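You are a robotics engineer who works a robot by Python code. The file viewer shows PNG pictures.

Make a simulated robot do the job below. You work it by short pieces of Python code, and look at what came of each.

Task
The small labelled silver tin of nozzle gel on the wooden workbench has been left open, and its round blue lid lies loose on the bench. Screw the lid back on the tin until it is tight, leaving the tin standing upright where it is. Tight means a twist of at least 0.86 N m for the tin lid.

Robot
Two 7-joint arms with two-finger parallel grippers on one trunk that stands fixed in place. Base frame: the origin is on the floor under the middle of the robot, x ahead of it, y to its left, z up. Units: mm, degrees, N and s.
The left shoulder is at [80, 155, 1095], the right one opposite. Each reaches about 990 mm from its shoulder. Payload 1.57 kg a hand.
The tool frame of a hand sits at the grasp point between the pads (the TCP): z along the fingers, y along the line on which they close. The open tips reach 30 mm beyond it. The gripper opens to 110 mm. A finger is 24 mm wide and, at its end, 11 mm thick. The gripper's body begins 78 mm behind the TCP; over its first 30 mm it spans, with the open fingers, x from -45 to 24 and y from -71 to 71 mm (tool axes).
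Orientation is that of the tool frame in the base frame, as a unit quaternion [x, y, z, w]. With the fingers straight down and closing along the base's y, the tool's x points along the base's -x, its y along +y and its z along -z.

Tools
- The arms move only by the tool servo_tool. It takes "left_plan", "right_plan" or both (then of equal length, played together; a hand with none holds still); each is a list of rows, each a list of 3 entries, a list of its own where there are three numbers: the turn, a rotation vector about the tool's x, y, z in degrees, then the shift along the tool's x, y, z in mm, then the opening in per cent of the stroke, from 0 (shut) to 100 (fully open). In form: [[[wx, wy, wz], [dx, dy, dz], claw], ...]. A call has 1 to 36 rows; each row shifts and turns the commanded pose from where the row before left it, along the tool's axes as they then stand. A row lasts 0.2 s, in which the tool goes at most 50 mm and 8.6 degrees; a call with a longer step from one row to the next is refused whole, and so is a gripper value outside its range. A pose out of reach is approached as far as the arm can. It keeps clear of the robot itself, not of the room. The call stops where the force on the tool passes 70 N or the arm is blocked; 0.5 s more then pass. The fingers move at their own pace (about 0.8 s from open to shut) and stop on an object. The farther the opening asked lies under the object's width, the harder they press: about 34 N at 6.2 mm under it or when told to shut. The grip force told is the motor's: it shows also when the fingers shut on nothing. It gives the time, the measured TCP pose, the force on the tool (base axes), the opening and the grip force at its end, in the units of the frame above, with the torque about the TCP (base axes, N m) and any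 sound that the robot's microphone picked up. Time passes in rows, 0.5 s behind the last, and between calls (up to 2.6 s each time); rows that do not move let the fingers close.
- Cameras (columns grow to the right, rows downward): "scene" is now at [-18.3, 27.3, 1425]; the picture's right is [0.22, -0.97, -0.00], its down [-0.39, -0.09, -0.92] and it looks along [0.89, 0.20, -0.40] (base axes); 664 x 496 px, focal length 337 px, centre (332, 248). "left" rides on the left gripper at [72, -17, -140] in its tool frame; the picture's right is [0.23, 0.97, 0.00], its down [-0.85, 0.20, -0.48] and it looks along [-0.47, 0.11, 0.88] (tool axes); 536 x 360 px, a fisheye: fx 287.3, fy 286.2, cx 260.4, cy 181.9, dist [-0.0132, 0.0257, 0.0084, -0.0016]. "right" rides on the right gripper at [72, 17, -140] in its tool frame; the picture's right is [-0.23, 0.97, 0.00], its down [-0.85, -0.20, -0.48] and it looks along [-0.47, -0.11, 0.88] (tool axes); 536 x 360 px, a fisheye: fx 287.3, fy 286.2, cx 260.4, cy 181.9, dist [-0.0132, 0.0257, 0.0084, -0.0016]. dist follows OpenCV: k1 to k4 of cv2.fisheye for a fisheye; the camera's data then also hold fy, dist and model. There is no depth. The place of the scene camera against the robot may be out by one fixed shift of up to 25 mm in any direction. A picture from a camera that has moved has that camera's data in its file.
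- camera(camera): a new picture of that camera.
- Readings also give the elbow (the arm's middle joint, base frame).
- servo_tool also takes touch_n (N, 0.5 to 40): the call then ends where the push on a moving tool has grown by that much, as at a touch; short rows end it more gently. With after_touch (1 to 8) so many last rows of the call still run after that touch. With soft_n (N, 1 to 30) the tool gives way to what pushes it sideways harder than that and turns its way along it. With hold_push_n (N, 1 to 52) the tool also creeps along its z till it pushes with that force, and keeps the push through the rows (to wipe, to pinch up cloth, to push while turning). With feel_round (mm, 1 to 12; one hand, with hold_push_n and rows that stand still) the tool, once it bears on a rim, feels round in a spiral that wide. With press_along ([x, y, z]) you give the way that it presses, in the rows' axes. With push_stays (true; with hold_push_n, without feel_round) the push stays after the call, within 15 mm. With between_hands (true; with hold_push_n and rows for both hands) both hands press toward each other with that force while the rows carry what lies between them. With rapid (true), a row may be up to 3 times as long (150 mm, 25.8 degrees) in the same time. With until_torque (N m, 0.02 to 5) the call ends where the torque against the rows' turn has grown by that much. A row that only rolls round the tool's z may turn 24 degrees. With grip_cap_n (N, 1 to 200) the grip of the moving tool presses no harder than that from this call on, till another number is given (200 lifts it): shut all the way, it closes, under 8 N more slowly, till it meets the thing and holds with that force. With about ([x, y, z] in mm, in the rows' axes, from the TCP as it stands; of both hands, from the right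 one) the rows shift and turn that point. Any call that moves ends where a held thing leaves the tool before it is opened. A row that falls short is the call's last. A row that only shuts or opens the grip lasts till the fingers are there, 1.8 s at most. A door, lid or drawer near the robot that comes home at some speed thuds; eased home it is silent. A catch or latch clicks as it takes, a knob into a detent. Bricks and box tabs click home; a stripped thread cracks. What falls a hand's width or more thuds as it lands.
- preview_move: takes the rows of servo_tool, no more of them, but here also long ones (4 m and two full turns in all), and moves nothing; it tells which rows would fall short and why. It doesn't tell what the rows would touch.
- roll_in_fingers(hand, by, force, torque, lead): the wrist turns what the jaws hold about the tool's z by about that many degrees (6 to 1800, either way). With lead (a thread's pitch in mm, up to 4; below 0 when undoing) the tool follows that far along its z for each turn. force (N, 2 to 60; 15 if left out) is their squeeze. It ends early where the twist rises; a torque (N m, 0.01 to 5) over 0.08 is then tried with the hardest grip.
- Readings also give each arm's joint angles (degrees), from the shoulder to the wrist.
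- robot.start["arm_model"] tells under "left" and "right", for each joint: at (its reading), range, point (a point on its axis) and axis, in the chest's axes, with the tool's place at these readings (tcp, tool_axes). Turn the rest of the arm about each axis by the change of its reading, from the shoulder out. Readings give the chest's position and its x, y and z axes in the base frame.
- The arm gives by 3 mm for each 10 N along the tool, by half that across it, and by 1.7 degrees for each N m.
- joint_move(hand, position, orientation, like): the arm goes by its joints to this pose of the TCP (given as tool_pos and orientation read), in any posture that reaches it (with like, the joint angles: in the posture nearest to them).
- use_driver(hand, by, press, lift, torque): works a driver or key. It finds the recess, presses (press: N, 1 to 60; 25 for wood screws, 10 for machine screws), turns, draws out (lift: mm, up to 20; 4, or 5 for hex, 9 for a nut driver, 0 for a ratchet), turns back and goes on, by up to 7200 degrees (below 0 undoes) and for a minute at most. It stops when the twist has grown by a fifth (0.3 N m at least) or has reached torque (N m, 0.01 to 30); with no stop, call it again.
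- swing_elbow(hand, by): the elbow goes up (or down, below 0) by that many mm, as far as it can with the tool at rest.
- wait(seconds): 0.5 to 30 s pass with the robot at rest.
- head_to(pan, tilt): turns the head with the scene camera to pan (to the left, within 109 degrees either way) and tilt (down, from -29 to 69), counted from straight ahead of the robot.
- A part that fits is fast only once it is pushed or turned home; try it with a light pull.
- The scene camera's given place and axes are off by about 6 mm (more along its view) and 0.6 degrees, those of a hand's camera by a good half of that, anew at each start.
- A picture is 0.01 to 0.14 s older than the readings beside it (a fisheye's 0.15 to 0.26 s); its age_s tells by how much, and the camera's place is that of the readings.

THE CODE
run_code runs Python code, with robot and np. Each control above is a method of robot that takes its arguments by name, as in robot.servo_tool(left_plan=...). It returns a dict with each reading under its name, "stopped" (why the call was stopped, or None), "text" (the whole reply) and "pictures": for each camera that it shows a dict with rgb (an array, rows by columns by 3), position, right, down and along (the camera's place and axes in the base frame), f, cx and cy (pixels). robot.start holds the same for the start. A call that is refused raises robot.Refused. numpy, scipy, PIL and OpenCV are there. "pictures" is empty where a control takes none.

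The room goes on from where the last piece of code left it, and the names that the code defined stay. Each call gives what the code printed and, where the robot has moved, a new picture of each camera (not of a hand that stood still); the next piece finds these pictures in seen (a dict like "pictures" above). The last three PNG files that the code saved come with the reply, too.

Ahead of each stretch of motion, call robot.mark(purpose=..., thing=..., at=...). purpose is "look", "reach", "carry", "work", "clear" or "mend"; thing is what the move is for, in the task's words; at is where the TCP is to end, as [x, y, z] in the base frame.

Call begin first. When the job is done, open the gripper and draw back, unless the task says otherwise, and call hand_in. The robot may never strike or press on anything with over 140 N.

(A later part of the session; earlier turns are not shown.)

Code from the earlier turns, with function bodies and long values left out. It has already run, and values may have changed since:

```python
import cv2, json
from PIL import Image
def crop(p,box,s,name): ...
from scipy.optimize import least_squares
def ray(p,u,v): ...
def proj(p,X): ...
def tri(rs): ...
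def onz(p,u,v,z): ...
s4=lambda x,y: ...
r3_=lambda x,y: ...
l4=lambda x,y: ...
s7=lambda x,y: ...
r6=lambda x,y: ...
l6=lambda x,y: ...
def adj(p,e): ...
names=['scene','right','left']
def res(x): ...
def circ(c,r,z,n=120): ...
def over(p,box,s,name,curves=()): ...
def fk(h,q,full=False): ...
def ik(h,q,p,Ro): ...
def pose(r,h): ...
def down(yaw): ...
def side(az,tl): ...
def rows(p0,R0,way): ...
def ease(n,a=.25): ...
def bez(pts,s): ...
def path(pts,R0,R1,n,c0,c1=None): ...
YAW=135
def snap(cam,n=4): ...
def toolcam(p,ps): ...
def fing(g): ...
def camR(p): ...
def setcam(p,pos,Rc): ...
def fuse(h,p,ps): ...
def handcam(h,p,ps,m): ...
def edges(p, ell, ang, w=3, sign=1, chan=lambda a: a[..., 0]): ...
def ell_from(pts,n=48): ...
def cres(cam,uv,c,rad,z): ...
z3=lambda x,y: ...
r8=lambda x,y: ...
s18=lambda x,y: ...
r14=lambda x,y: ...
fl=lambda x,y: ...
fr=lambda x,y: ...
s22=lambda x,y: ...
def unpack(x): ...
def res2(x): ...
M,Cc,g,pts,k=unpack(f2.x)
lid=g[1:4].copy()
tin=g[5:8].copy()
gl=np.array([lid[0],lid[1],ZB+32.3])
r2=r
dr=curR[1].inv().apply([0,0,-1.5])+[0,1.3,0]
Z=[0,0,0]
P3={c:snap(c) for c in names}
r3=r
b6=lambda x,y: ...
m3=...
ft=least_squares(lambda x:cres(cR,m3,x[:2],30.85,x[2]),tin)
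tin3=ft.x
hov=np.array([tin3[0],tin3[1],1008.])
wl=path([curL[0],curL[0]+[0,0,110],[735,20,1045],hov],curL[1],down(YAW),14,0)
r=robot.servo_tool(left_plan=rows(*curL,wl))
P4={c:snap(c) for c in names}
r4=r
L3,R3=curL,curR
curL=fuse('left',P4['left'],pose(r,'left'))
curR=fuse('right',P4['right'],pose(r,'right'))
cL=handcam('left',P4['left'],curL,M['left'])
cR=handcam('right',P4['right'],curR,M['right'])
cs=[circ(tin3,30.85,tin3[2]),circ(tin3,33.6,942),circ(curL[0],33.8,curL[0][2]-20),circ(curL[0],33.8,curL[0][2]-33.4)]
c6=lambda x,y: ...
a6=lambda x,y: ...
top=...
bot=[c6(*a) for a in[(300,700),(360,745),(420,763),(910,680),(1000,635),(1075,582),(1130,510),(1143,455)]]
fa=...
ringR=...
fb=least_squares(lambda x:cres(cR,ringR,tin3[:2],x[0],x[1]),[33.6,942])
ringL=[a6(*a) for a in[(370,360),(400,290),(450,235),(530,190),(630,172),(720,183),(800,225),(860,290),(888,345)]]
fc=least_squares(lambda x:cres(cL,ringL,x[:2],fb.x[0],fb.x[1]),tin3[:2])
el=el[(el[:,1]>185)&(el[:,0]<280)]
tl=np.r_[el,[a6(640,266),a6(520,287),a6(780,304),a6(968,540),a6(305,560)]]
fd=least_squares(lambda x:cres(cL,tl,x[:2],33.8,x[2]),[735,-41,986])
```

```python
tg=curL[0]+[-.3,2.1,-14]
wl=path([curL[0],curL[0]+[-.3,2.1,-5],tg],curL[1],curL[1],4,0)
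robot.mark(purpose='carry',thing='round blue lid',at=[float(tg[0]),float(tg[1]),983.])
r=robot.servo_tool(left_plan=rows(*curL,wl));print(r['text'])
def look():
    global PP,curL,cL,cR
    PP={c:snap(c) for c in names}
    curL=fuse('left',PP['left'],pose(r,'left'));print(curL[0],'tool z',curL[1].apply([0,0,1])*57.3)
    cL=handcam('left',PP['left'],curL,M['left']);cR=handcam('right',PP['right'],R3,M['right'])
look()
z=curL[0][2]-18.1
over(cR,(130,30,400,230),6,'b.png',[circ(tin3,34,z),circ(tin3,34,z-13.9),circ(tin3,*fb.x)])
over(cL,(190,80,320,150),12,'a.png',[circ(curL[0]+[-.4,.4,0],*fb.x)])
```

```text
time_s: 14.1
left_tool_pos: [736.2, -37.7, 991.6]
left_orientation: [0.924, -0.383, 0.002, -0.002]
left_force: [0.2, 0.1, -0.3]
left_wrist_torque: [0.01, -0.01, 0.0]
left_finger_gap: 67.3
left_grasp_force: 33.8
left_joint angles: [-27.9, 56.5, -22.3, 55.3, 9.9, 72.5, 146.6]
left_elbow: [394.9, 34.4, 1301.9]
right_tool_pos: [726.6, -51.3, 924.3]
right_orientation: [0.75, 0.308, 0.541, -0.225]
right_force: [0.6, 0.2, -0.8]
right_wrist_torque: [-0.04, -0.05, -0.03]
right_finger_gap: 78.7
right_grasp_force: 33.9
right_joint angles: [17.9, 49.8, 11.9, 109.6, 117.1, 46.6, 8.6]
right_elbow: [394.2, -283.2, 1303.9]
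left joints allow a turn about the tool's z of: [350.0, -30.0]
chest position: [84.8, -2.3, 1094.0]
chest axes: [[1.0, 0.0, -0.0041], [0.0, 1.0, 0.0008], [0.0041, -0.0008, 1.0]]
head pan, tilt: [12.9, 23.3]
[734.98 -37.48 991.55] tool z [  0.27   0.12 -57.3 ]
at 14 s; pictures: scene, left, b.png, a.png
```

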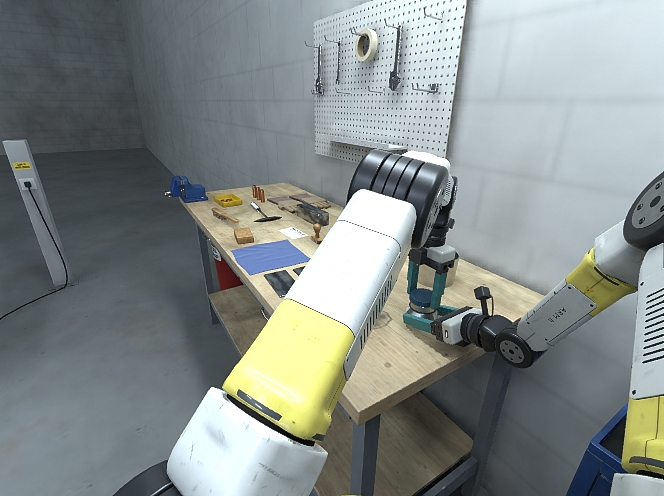

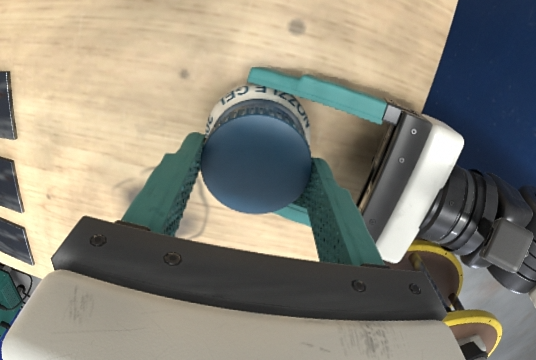

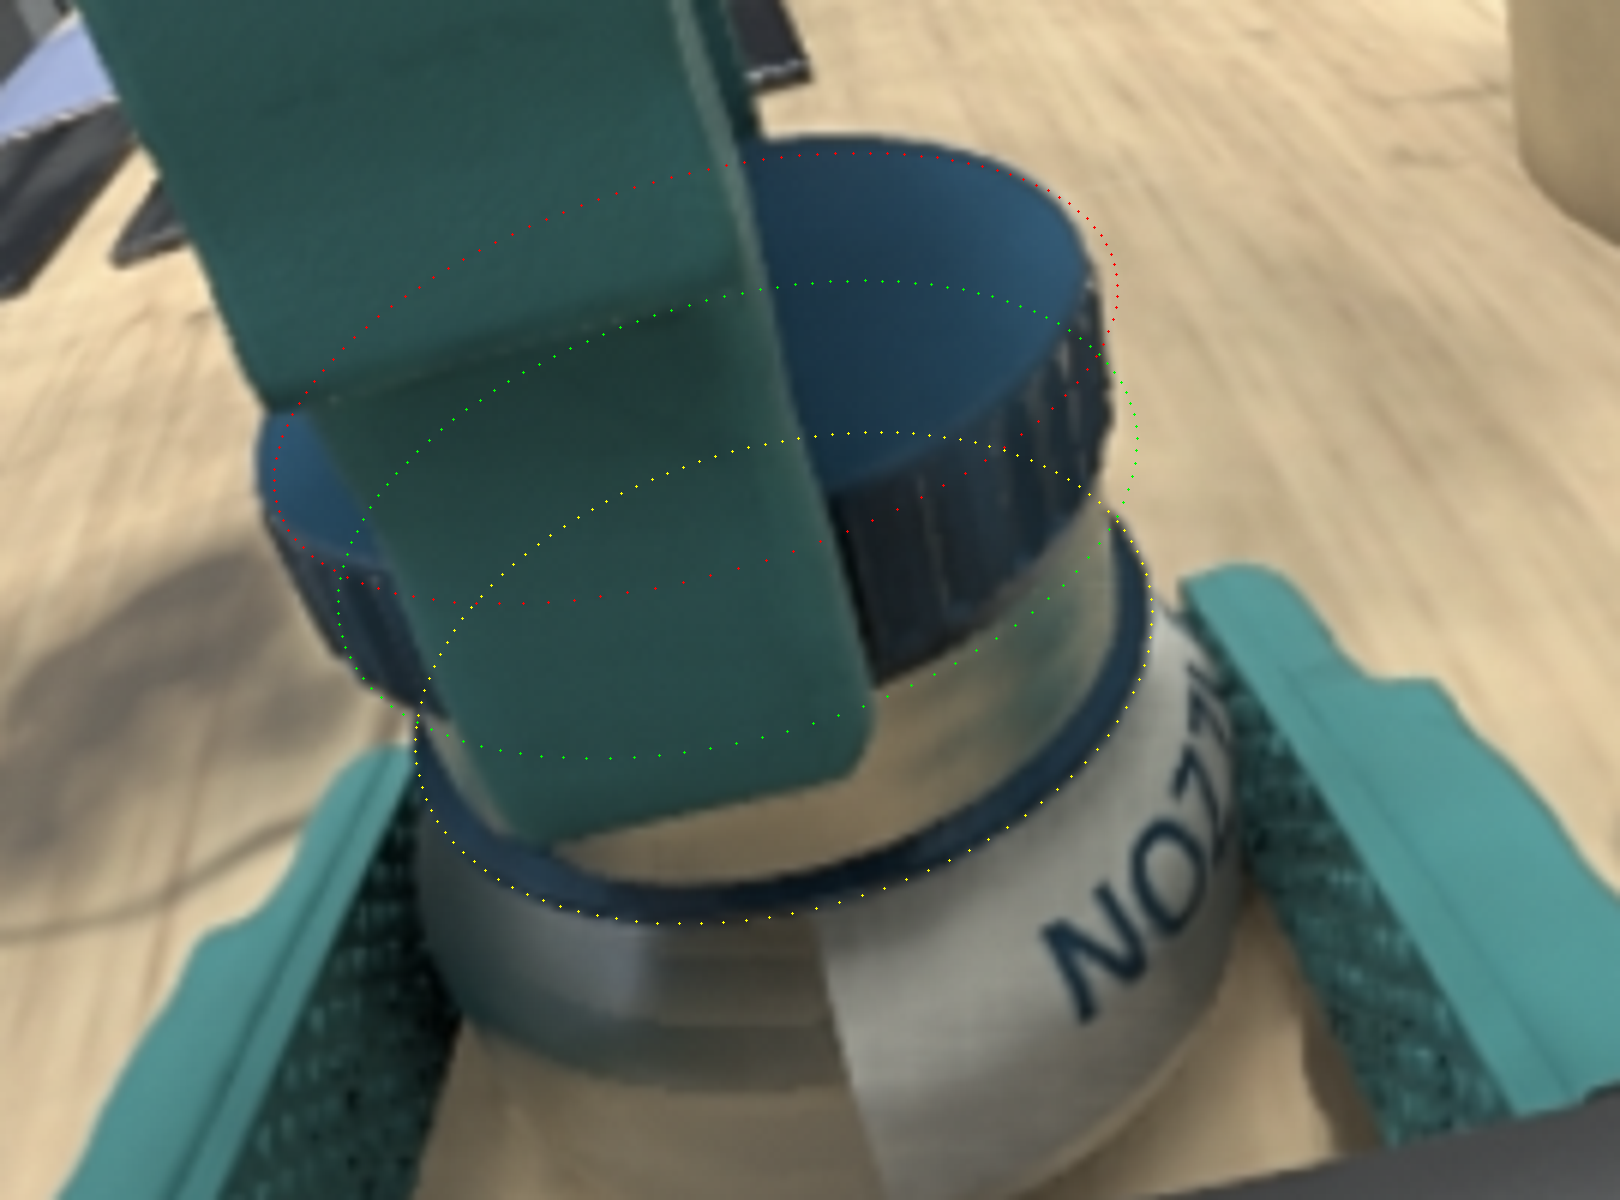

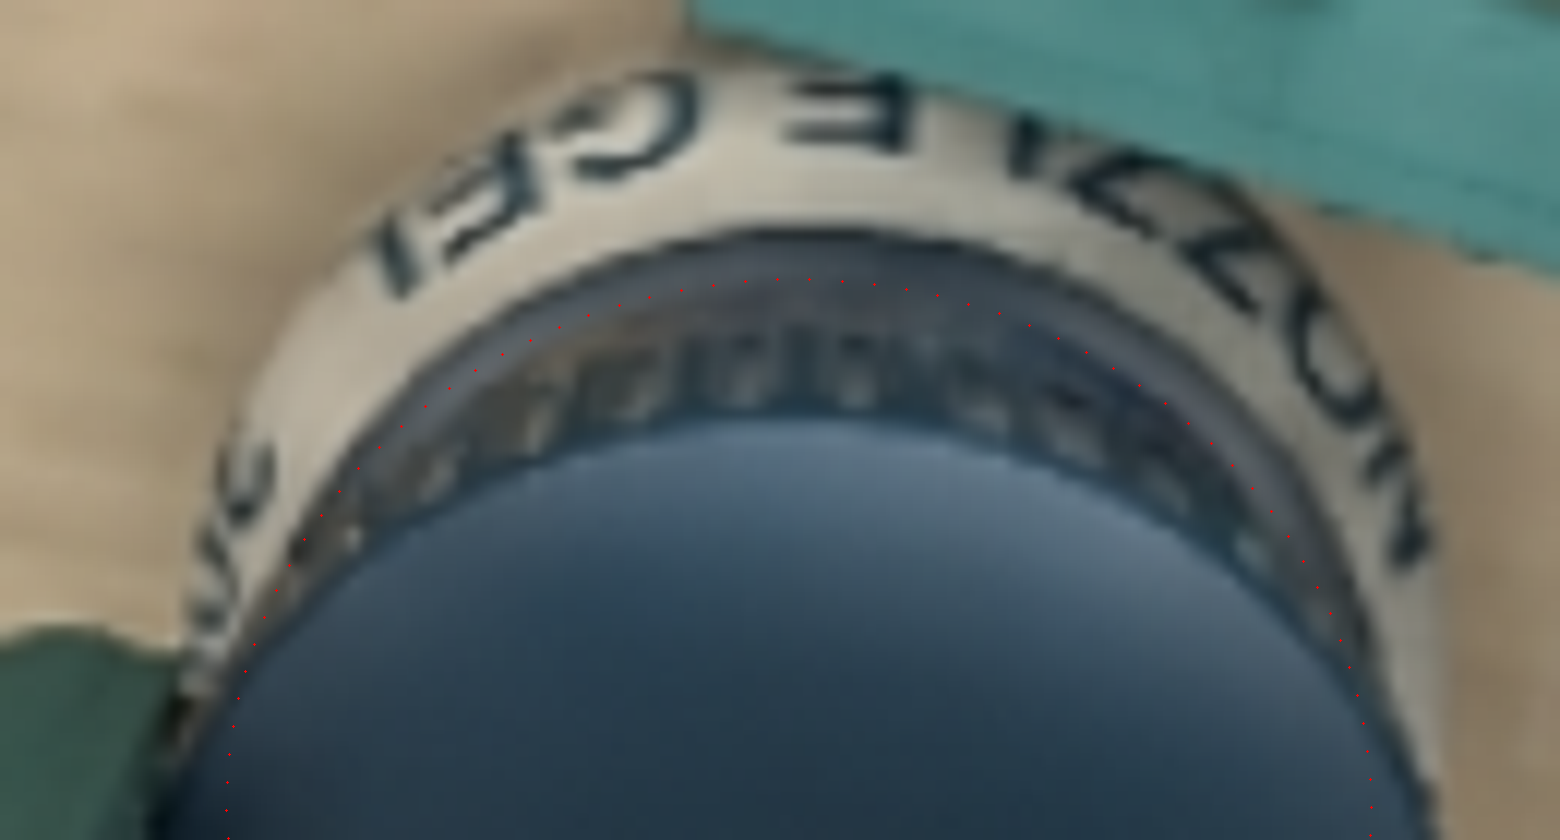

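```python
d6=lambda x,y:(130+x/6-.5,30+y/6-.5); e12=lambda x,y:(190+x/12-.5,80+y/12-.5)
top=[d6(*a) for a in[(254,470),(264,420),(780,136),(850,133),(940,143),(1020,177),(1075,235),(1089,280),(300,540),(375,566),(840,487),(930,447),(1020,385)]]
bot=[d6(*a) for a in[(335,650),(380,693),(440,720),(890,680),(980,628),(1050,560),(1100,480),(1114,410)]]
ringR=[d6(*a) for a in[(413,730),(450,830),(540,895),(680,923),(800,912),(950,860),(1070,775),(1135,680),(1148,600),(1130,535)]]
tR=least_squares(lambda x:cres(cR,ringR,x,*fb.x),tin3[:2]).x
fa=least_squares(lambda x:np.r_[cres(cR,top,x[:2],34,x[2]),cres(cR,bot,x[:2],34,x[2]-x[3])],[736,-42,973,13.4]);print('lid in R',fa.x,fa.fun,'tin',tR)
ringL=[e12(*a) for a in[(285,540),(370,410),(480,325),(620,258),(820,226),(1000,252),(1150,325),(1280,445),(1360,600)]]
fc=least_squares(lambda x:cres(cL,ringL,x[:2],fb.x[0],fb.x[1]-1.2),tin3[:2]);print(fc.x,fc.fun)
u=np.array([1,1])/2**.5;v=np.array([1,-1])/2**.5
oR=fa.x[:2]-tR;oL=curL[0][:2]+[-.4,.4]-fc.x
print('R',oR,oR@u,oR@v,'L',oL,oL@u,oL@v)
for rr in (r2,r3,r4,r): print(fk('left',rr['left_joint angles'])[0],rr['left_tool_pos'])
```

```text
lid in R [736.74 -38.72 974.62  15.69] [-0.34  0.1  -0.61 -0.6  -0.3   0.95  1.31 -0.44 -0.39  0.01  0.58 -0.19 -0.46 -0.55  0.67  1.29 -1.01 -0.83  0.33  0.54 -0.84] tin [736.32 -41.37]
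[736.66 -39.34] [-0.28 -0.39  0.24  0.33  0.21 -0.09 -0.1  -0.23 -0.03]
R [0.42 2.65] 2.1739787771338235 -1.5782305104171448 L [-2.08  2.25] 0.12366447129282528 -3.0650133191804425
[723.22 205.91 935.67] [726.9, 205.1, 932.4]
[723.64 206.46 935.63] [727.2, 205.5, 932.0]
[ 731.99  -39.99 1010.51] [735.1, -42.4, 1006.6]
[730.92 -37.66 994.93] [736.2, -37.7, 991.6]
at 14 s; pictures: none, as the robot has not moved
```

```python
def sel(e,f_): return e[np.array([f_(*p) for p in e])]
def auto(cam,c,rad,z,keep,w=2.5,sign=1,chan=lambda a:a[...,0],n=120):
    e=proj(cam,circ(c,rad,z,n+1)[:-1]);idx=[i for i in range(n) if keep(*e[i],i*360/n)]
    return edges(cam,e,idx,w,sign,chan)
def inr(a,lo,hi): return (a-lo)%360<=(hi-lo)%360
x=fa.x
eTop=auto(cR,x,34,x[2],lambda U,V,a:inr(a,335,385) or inr(a,146,158))
eTopN=auto(cR,x,34,x[2],lambda U,V,a:inr(a,255,300) or inr(a,170,195),sign=-1,chan=lambda a:a[...,2])
eBot=auto(cR,x,34,x[2]-x[3],lambda U,V,a:inr(a,258,315) or inr(a,168,190),w=3)
eRing=auto(cR,tR,*fb.x,lambda U,V,a:inr(a,190,215) or inr(a,240,345),w=2)
eRingL=auto(cL,fc.x,fb.x[0],fb.x[1]-1.2,lambda U,V,a:V<124,w=2)
eLidL=auto(cL,curL[0]+[-.4,.4,0],33.8,curL[0][2]-19.8,lambda U,V,a:V>180 and U<272,w=2)
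eLidLN=auto(cL,curL[0]+[-.4,.4,0],33.8,curL[0][2]-19.8,lambda U,V,a:V<135,w=2,sign=-1,chan=lambda a:a[...,2])
def dots(p,box,s,name,sets):
    im=np.array(Image.fromarray(np.asarray(p['rgb']).astype(np.uint8)).crop(box).resize(((box[2]-box[0])*s,(box[3]-box[1])*s),Image.BICUBIC))
    for i,e in enumerate(sets):
        for U,V in e: cv2.circle(im,(int((U+.5-box[0])*s),int((V+.5-box[1])*s)),2,[(255,0,0),(0,255,0),(255,255,0),(255,0,255)][i%4],-1)
    Image.fromarray(im).save(name)
dots(cR,(160,40,340,200),7,'b.png',[eTop,eTopN,eBot,eRing]);dots(cL,(185,80,325,220),8,'a.png',[eRingL,eLidL,eLidLN])
def rj(x):
    lx,ly,lz,lh,lr,lrt,tx,ty,rr,rz,ox,oy,oz=x;o=np.array([ox,oy])
    return np.r_[cres(cR,eTop,(lx,ly),lrt,lz),cres(cR,eTopN,(lx,ly),lrt,lz),cres(cR,eBot,(lx,ly),lr,lz-lh),cres(cR,eRing,(tx,ty),rr,rz),
      cres(cL,eRingL,o+(tx,ty),rr,rz+oz),cres(cL,eLidL,o+(lx,ly),lrt,lz+oz),cres(cL,eLidLN,o+(lx,ly),lrt,lz+oz),(lrt-33.7)/.1,(lr-34)/1,ox/5,oy/5,oz/5]
fj=least_squares(rj,[*fa.x,34,33.7,*tR,*fb.x,0,0,0]);print(fj.x,np.std(fj.fun));o=fj.x[:2]-fj.x[6:8];print(o,o@u,o@v)
cov=np.linalg.inv(fj.jac.T@fj.jac)*.4**2;print(np.sqrt(np.diag(cov)))
```

```text
[735.96 -39.3  975.02  14.41  33.98  33.7  736.98 -40.46  34.32 940.9   -1.44   1.81  -2.5 ] 0.6202498927291311
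[-1.02  1.16] 0.09955669988654095 -1.5423407868838641
[0.13 0.15 0.11 0.13 0.09 0.04 0.14 0.17 0.09 0.18 0.2  0.12 0.2 ]
at 14 s; pictures: b.png, a.png
```

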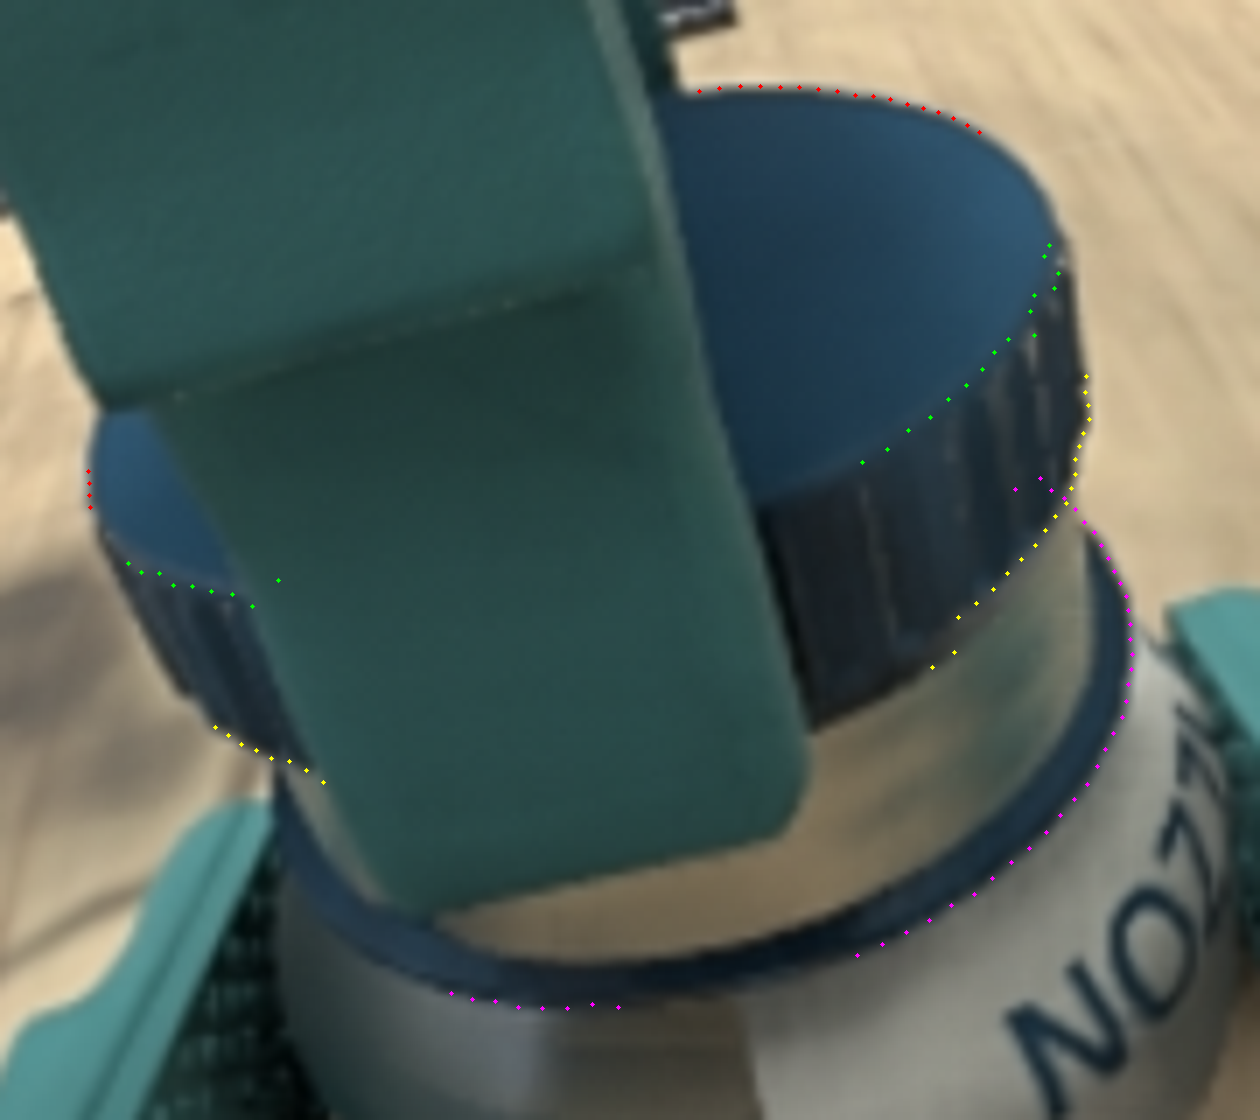

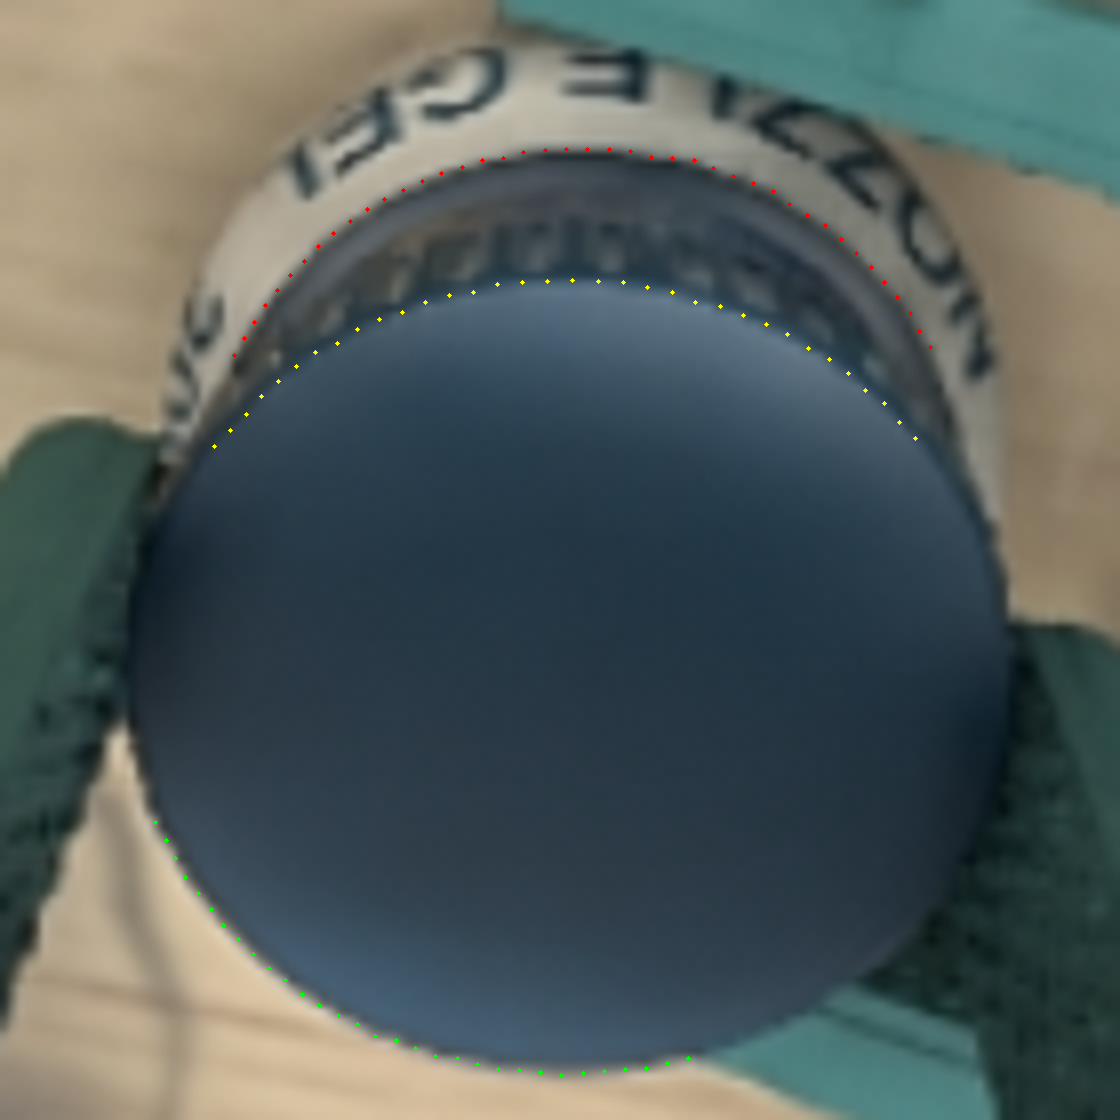

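```python
robot.mark(purpose='carry',thing='round blue lid',at=[736.,-39.,981.])
r=robot.servo_tool(left_plan=[[Z,[1.3,.3,.7],0],[Z,[0,0,1.3],0]]+[[Z,[0,0,2],0]]*8,touch_n=5);print(r['text'])
look()
tc=fj.x[6:8];z=curL[0][2]-17
over(cR,(130,30,400,230),5,'b.png',[circ(tc,34,z),circ(tc,34,z-14.2)])
```

```text
time_s: 16.5
left_tool_pos: [735.5, -40.0, 980.0]
left_orientation: [0.924, -0.383, 0.001, -0.001]
left_force: [-0.3, -0.2, -0.4]
left_wrist_torque: [0.0, 0.01, 0.02]
left_finger_gap: 67.3
left_grasp_force: 34.2
left_joint angles: [-27.8, 57.2, -22.2, 55.7, 10.1, 71.5, 146.5]
left_elbow: [394.4, 36.4, 1298.2]
right_tool_pos: [726.7, -51.2, 924.4]
right_orientation: [0.749, 0.307, 0.542, -0.225]
right_force: [0.1, -0.5, 0.9]
right_wrist_torque: [-0.01, 0.05, 0.01]
right_finger_gap: 78.7
right_grasp_force: 34.3
right_joint angles: [17.9, 49.8, 11.9, 109.6, 117.0, 46.7, 8.7]
right_elbow: [394.2, -283.2, 1303.9]
left joints allow a turn about the tool's z of: [350.0, -30.0]
chest position: [84.7, -2.3, 1094.0]
chest axes: [[1.0, 0.0, -0.0041], [0.0, 1.0, 0.0008], [0.0041, -0.0008, 1.0]]
head pan, tilt: [12.9, 23.3]
stopped in row 10 (left hand): the force on the tool changed by as much as was asked; the commanded pose now lies on the row's line, as far along as the tool got
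[734.99 -38.8  980.8 ] tool z [  0.22   0.04 -57.3 ]
at 17 s; pictures: scene, left, b.png
```

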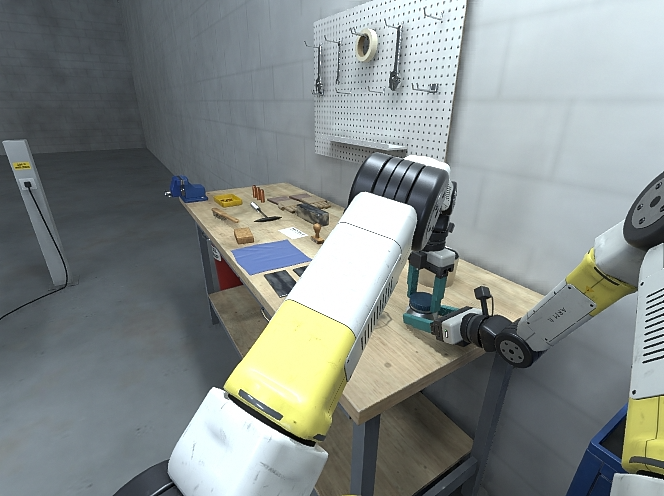

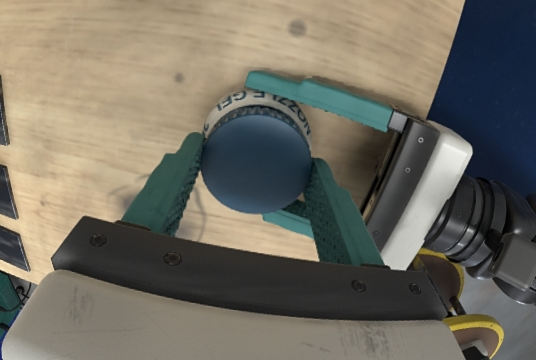

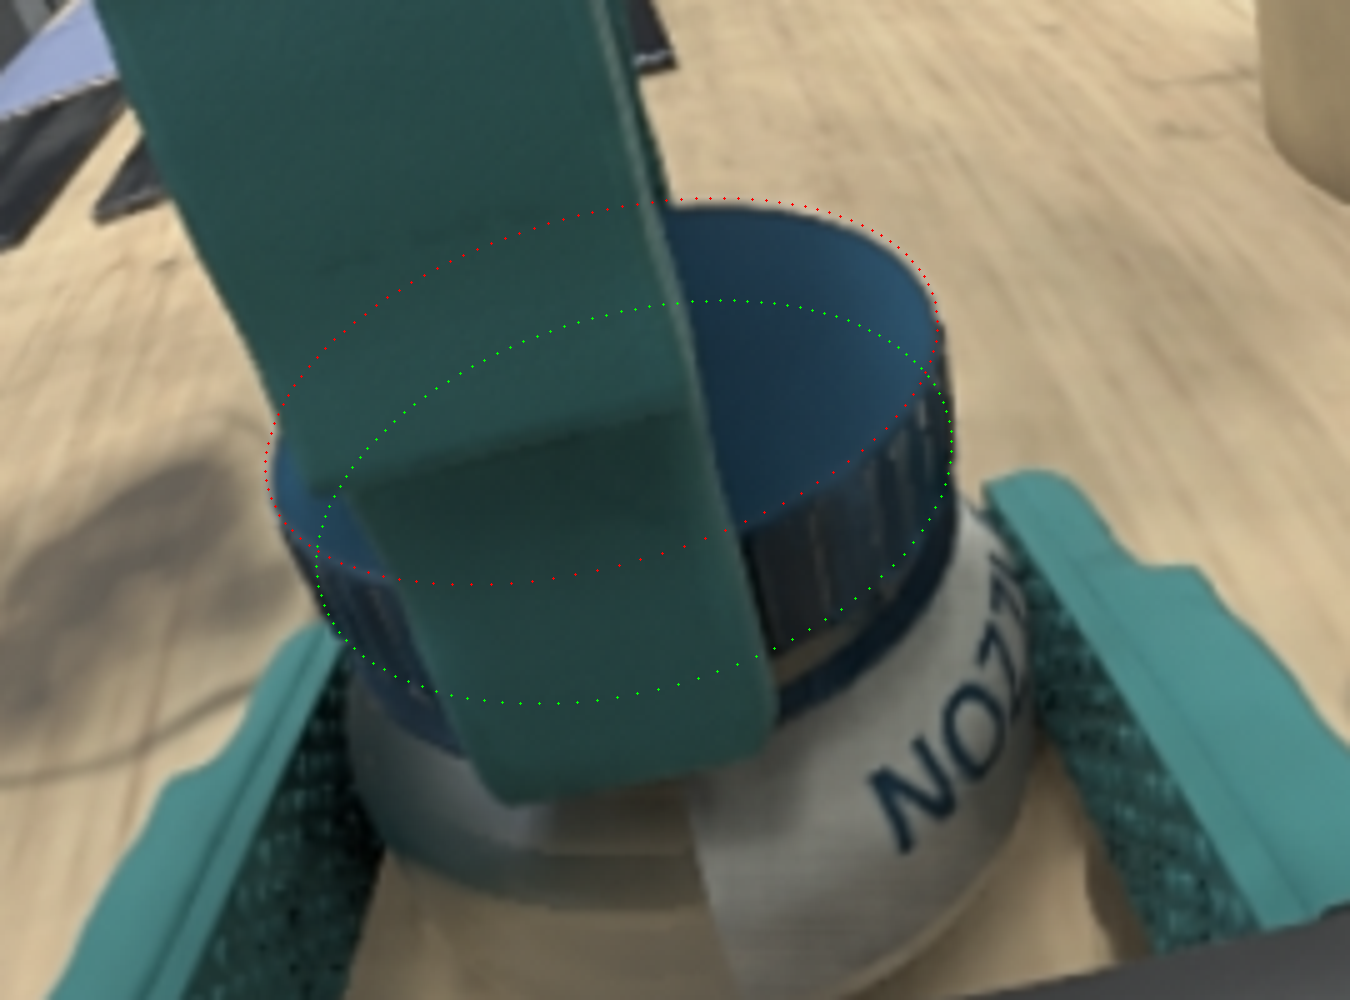

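```python
robot.mark(purpose='work',thing='round blue lid',at=[735.5,-40.,977.])
def yawof(r): 
    xx=pose(r,'left')[1].apply([-1,0,0]);return np.degrees(np.arctan2(xx[1],xx[0]))
steps=[6,10]+[12]*14+[10,8,6]
r=robot.servo_tool(left_plan=[[[0,0,s],Z,0] for s in steps],hold_push_n=6,until_torque=0.35);print(r['text']);print(sum(steps),yawof(r))
look();z=curL[0][2]-17.5
over(cR,(130,30,400,230),5,'b.png',[circ(tc,34,z),circ(tc,34,z-14.2)])
```

```text
time_s: 20.7
left_tool_pos: [736.2, -42.6, 978.4]
left_orientation: [0.595, 0.804, 0.002, 0.003]
left_force: [1.7, -4.5, 4.7]
left_wrist_torque: [0.06, 0.09, 0.11]
left_finger_gap: 67.3
left_grasp_force: 33.8
left_joint angles: [-10.5, 56.9, 17.6, 55.5, -24.5, 73.3, -44.3]
left_elbow: [421.0, 108.3, 1287.9]
right_tool_pos: [725.4, -51.3, 924.3]
right_orientation: [0.749, 0.309, 0.541, -0.223]
right_force: [-2.9, 1.2, 0.2]
right_wrist_torque: [-0.19, -0.05, 0.03]
right_finger_gap: 78.7
right_grasp_force: 33.6
right_joint angles: [17.7, 49.7, 11.8, 109.7, 117.0, 46.5, 8.5]
right_elbow: [391.1, -279.7, 1302.1]
left joints allow a turn about the tool's z of: [140.0, -240.0]
chest position: [84.5, -2.2, 1094.1]
chest axes: [[1.0, 0.0, -0.0039], [0.0, 1.0, 0.0008], [0.0039, -0.0008, 1.0]]
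head pan, tilt: [12.9, 23.3]
208 -73.00704066995675
[736.83 -41.47 979.13] tool z [  0.34  -0.03 -57.3 ]
at 21 s; pictures: scene, left, b.png
```

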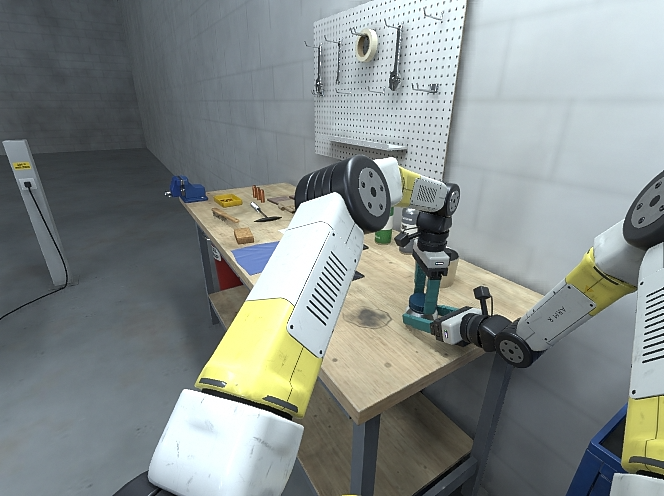

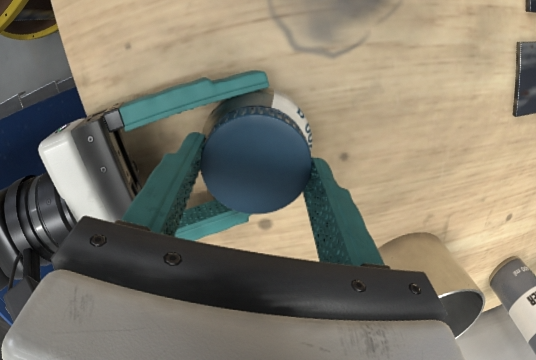

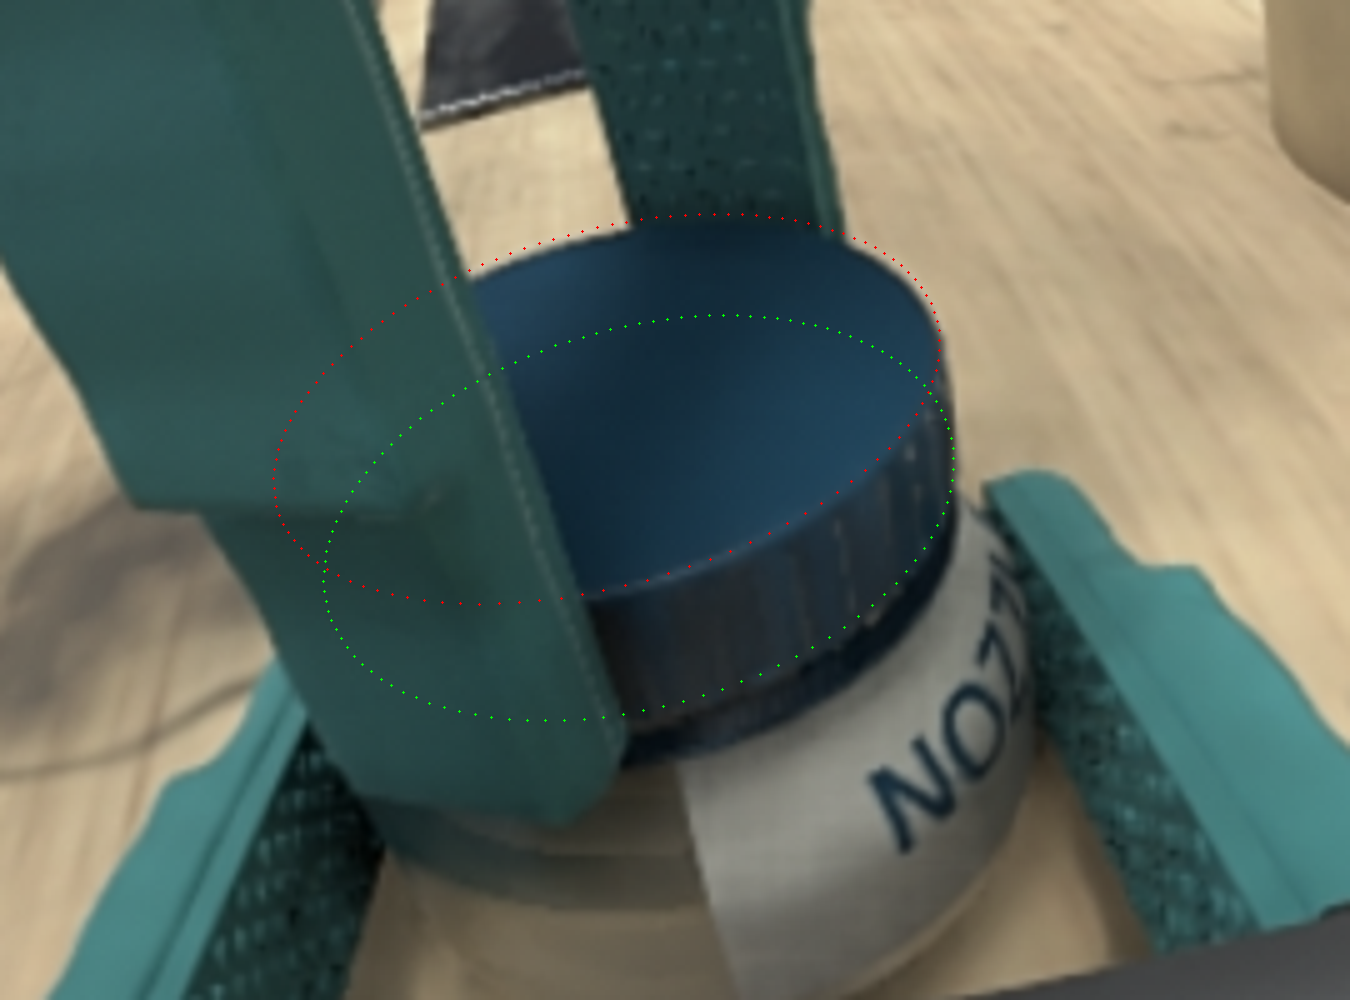

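```python
d=curL[1].inv().apply([.35,-.6,0]);d[2]=0
r=robot.servo_tool(left_plan=[[[0,0,5],d.tolist(),0]]+[[[0,0,5],Z,0]]*24,hold_push_n=6,until_torque=0.4);print(r['text']);print(yawof(r))
look();z=curL[0][2]-17.5
over(cR,(130,30,400,230),5,'b.png',[circ(tc,34,z),circ(tc,34,z-14.2)])
```

```text
time_s: 23.1
left_tool_pos: [736.4, -42.7, 977.9]
left_orientation: [0.847, 0.532, 0.001, 0.0]
left_force: [-0.5, 1.0, 0.2]
left_wrist_torque: [0.0, -0.04, -0.41]
left_finger_gap: 67.3
left_grasp_force: 34.3
left_joint angles: [-7.5, 58.0, 24.9, 55.3, -30.7, 74.9, -84.2]
left_elbow: [429.4, 122.6, 1282.7]
right_tool_pos: [726.4, -50.0, 924.4]
right_orientation: [0.749, 0.307, 0.542, -0.225]
right_force: [1.5, -1.6, 0.2]
right_wrist_torque: [0.01, -0.03, 0.37]
right_finger_gap: 78.7
right_grasp_force: 34.1
right_joint angles: [17.8, 49.8, 11.9, 109.5, 116.9, 46.5, 8.7]
right_elbow: [395.2, -282.3, 1305.1]
left joints allow a turn about the tool's z of: [100.0, -280.0]
chest position: [84.9, -2.1, 1094.0]
chest axes: [[1.0, 0.0, -0.0041], [0.0, 1.0, 0.0006], [0.0041, -0.0006, 1.0]]
head pan, tilt: [12.9, 23.3]
stopped in row 10 (left hand): the torque grew by the amount asked; the commanded pose is now the measured one
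-115.7341566892881
[735.74 -41.85 977.63] tool z [  0.11   0.09 -57.3 ]
at 23 s; pictures: scene, left, b.png
```

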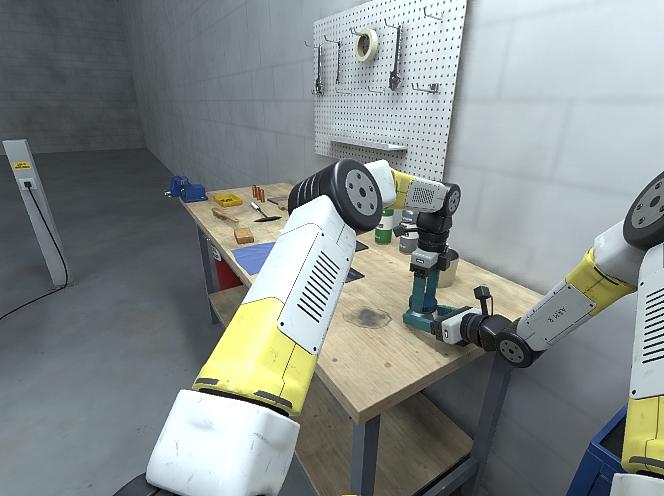

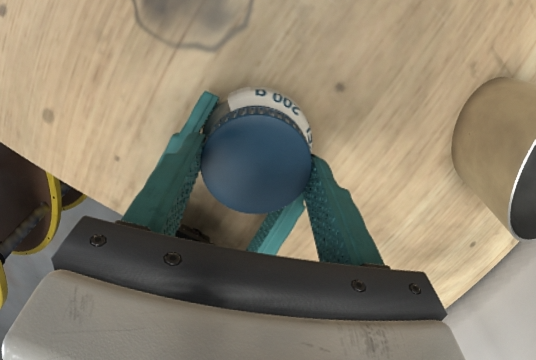

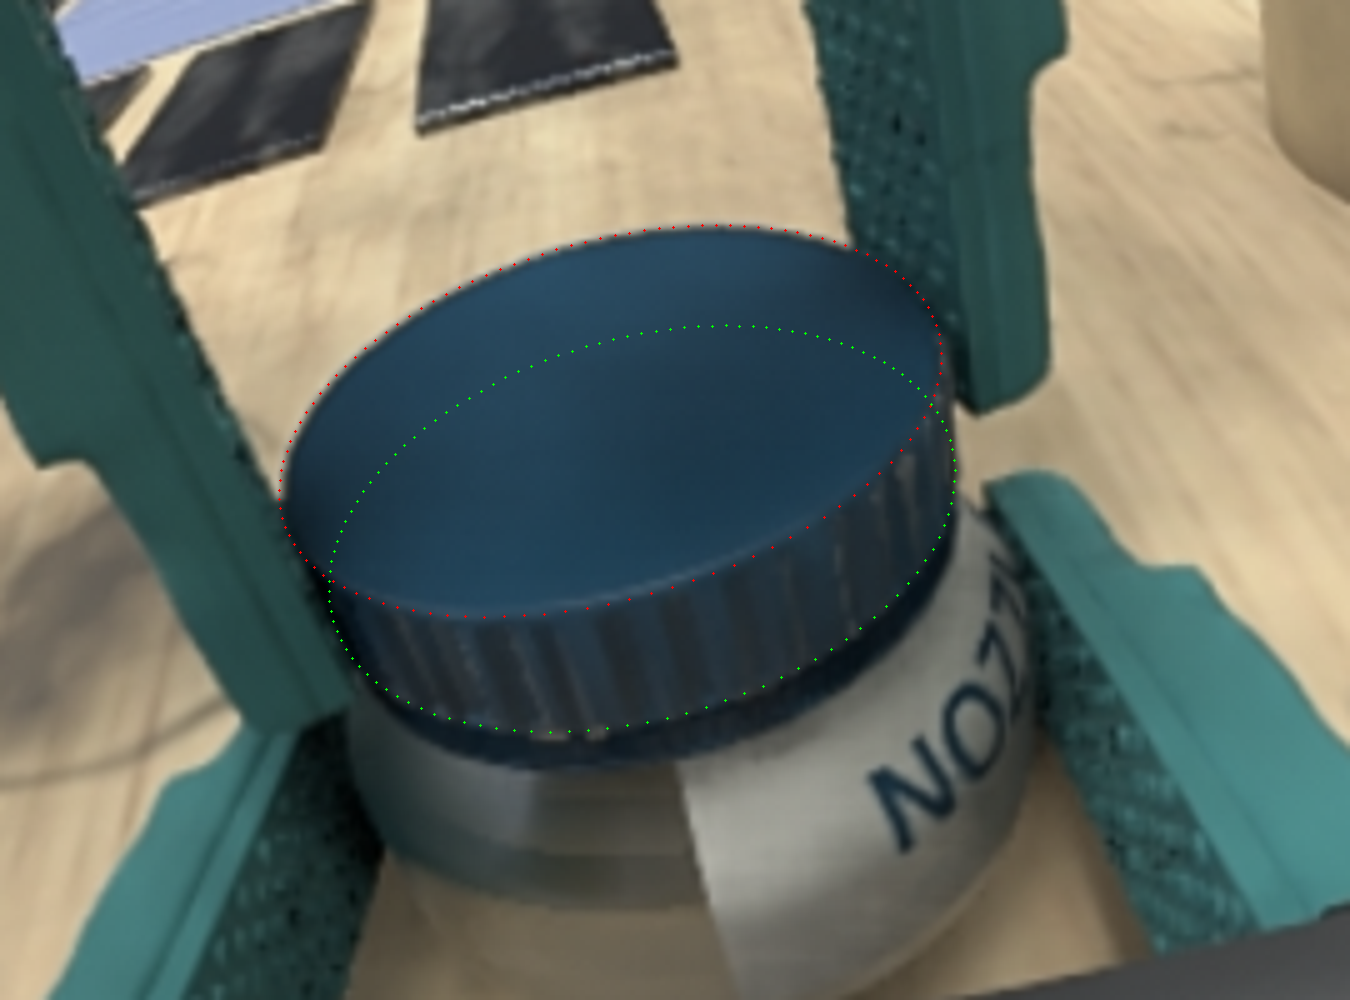

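```python
def tight(steps,ut):
    global r
    r=robot.servo_tool(left_plan=[[[0,0,s],[0,0,s*.012],0] for s in steps],until_torque=ut)
    print(round(yawof(r),1),r['left_wrist_torque'],r['right_wrist_torque'],r['left_force'],r['left_tool_pos'],r['stopped'])
tight([2,2,2,2],1.35);print(r['text'])
look();over(cR,(130,30,400,230),5,'b.png')
```

```text
-121.6 [-0.1, -0.03, 0.93] [-0.07, 0.04, -0.93] [-1.0, -2.9, -0.8] [735.8, -41.9, 978.6] None
time_s: 24.3
left_tool_pos: [735.8, -41.9, 978.6]
left_orientation: [0.873, 0.488, 0.0, 0.001]
left_force: [-1.0, -2.9, -0.8]
left_wrist_torque: [-0.1, -0.03, 0.93]
left_finger_gap: 67.3
left_grasp_force: 34.3
left_joint angles: [-7.1, 58.4, 25.9, 54.8, -31.4, 75.4, -90.0]
left_elbow: [425.5, 124.0, 1277.7]
right_tool_pos: [726.7, -49.8, 924.5]
right_orientation: [0.756, 0.293, 0.545, -0.214]
right_force: [0.7, 2.4, 0.2]
right_wrist_torque: [-0.07, 0.04, -0.93]
right_finger_gap: 78.7
right_grasp_force: 33.7
right_joint angles: [17.0, 49.4, 11.8, 111.0, 121.9, 46.5, 5.9]
right_elbow: [386.5, -277.0, 1303.5]
left joints allow a turn about the tool's z of: [90.0, -290.0]
chest position: [84.8, -2.1, 1094.0]
chest axes: [[1.0, 0.0, -0.0041], [0.0, 1.0, 0.0006], [0.0041, -0.0006, 1.0]]
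head pan, tilt: [12.9, 23.3]
[736.08 -41.3  978.41] tool z [  0.04  -0.11 -57.3 ]
at 24 s; pictures: scene, left, b.png
```

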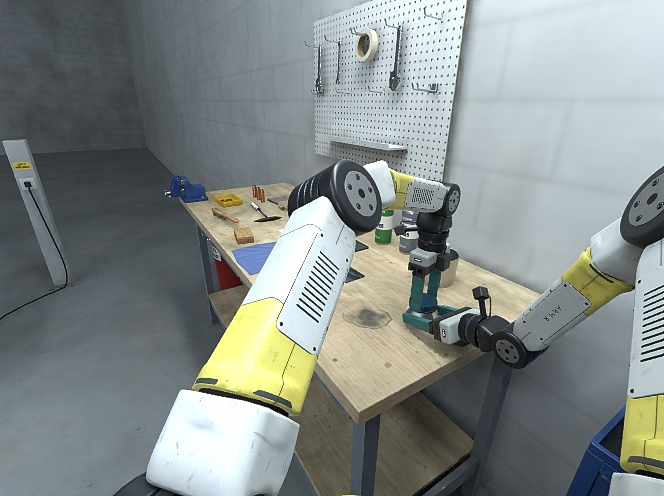

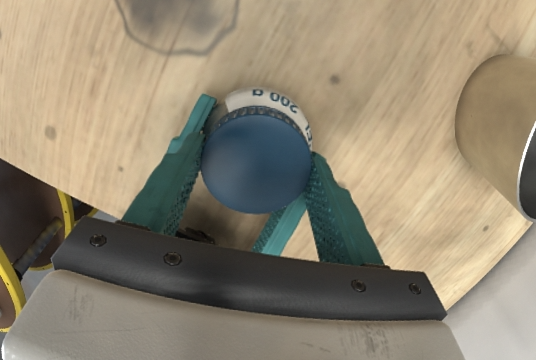

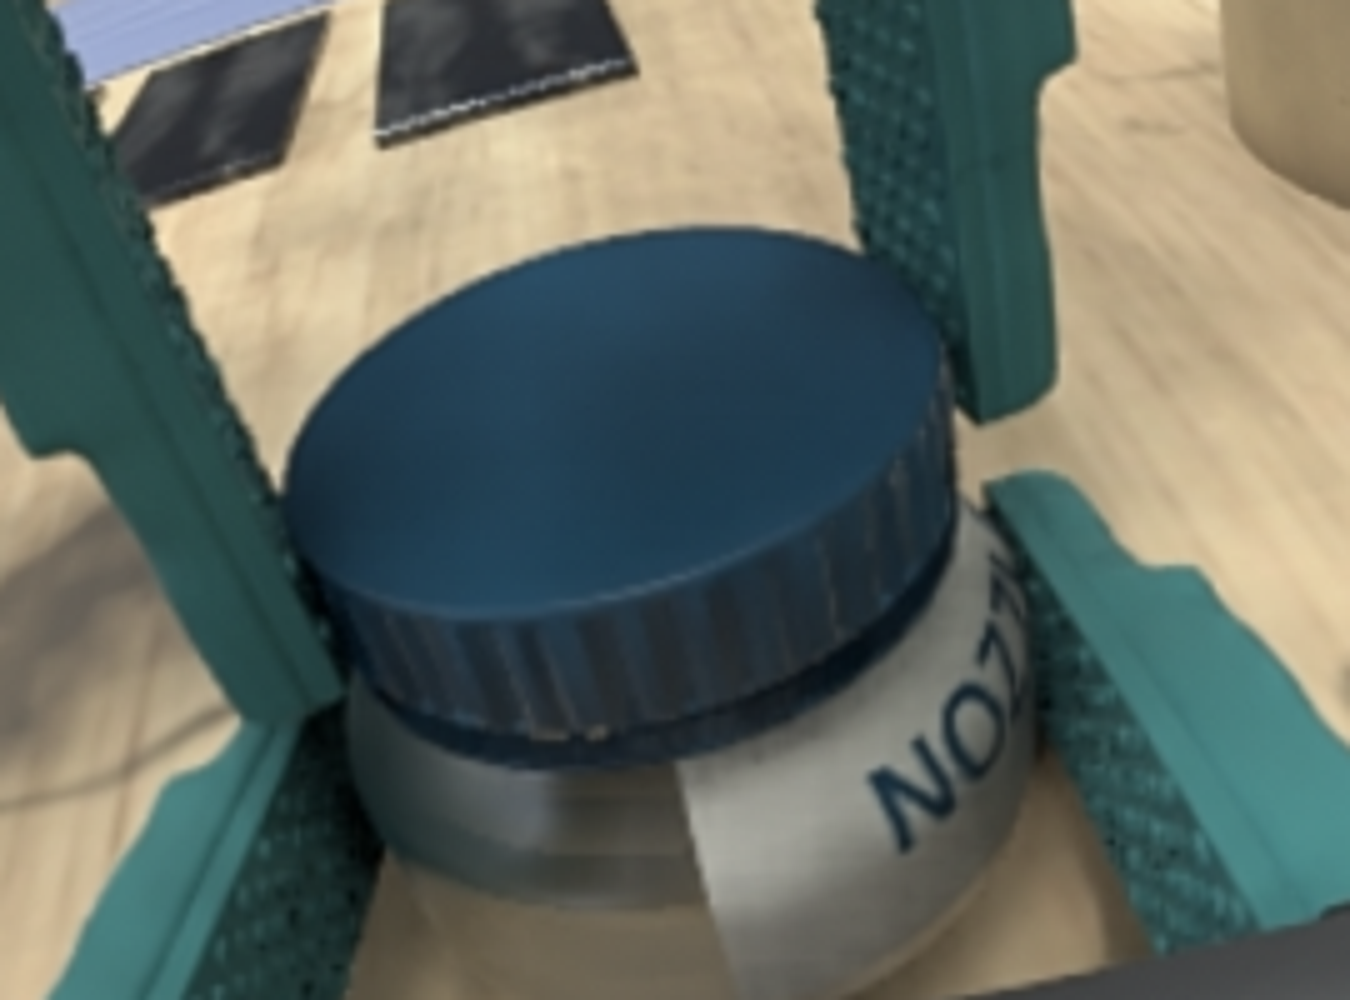

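```python
tight([1,1,1],0.3);print(r['text'])
look();over(cR,(130,30,400,230),5,'b.png');over(PP['scene'],(385,250,485,350),9,'a.png')
```

```text
-124.1 [-0.04, 0.02, 1.03] [-0.01, -0.03, -1.01] [-1.1, -2.2, -1.5] [735.4, -42.1, 978.4] None
time_s: 25.0
left_tool_pos: [735.4, -42.1, 978.4]
left_orientation: [0.883, 0.469, 0.001, 0.002]
left_force: [-1.1, -2.2, -1.5]
left_wrist_torque: [-0.04, 0.02, 1.03]
left_finger_gap: 67.3
left_grasp_force: 34.2
left_joint angles: [-7.0, 58.3, 26.3, 55.2, -31.8, 75.3, -92.1]
left_elbow: [423.4, 124.9, 1278.9]
right_tool_pos: [726.5, -50.0, 924.4]
right_orientation: [0.757, 0.291, 0.545, -0.212]
right_force: [0.2, 2.5, -0.3]
right_wrist_torque: [-0.01, -0.03, -1.01]
right_finger_gap: 78.7
right_grasp_force: 33.4
right_joint angles: [17.0, 49.4, 11.8, 111.1, 122.2, 46.6, 5.6]
right_elbow: [386.5, -277.0, 1303.5]
left joints allow a turn about the tool's z of: [80.0, -290.0]
chest position: [84.8, -2.0, 1094.0]
chest axes: [[1.0, 0.0, -0.0041], [0.0, 1.0, 0.0006], [0.0041, -0.0006, 1.0]]
head pan, tilt: [12.9, 23.3]
[735.52 -41.69 978.32] tool z [  0.18  -0.09 -57.3 ]
at 25 s; pictures: scene, b.png, a.png
```

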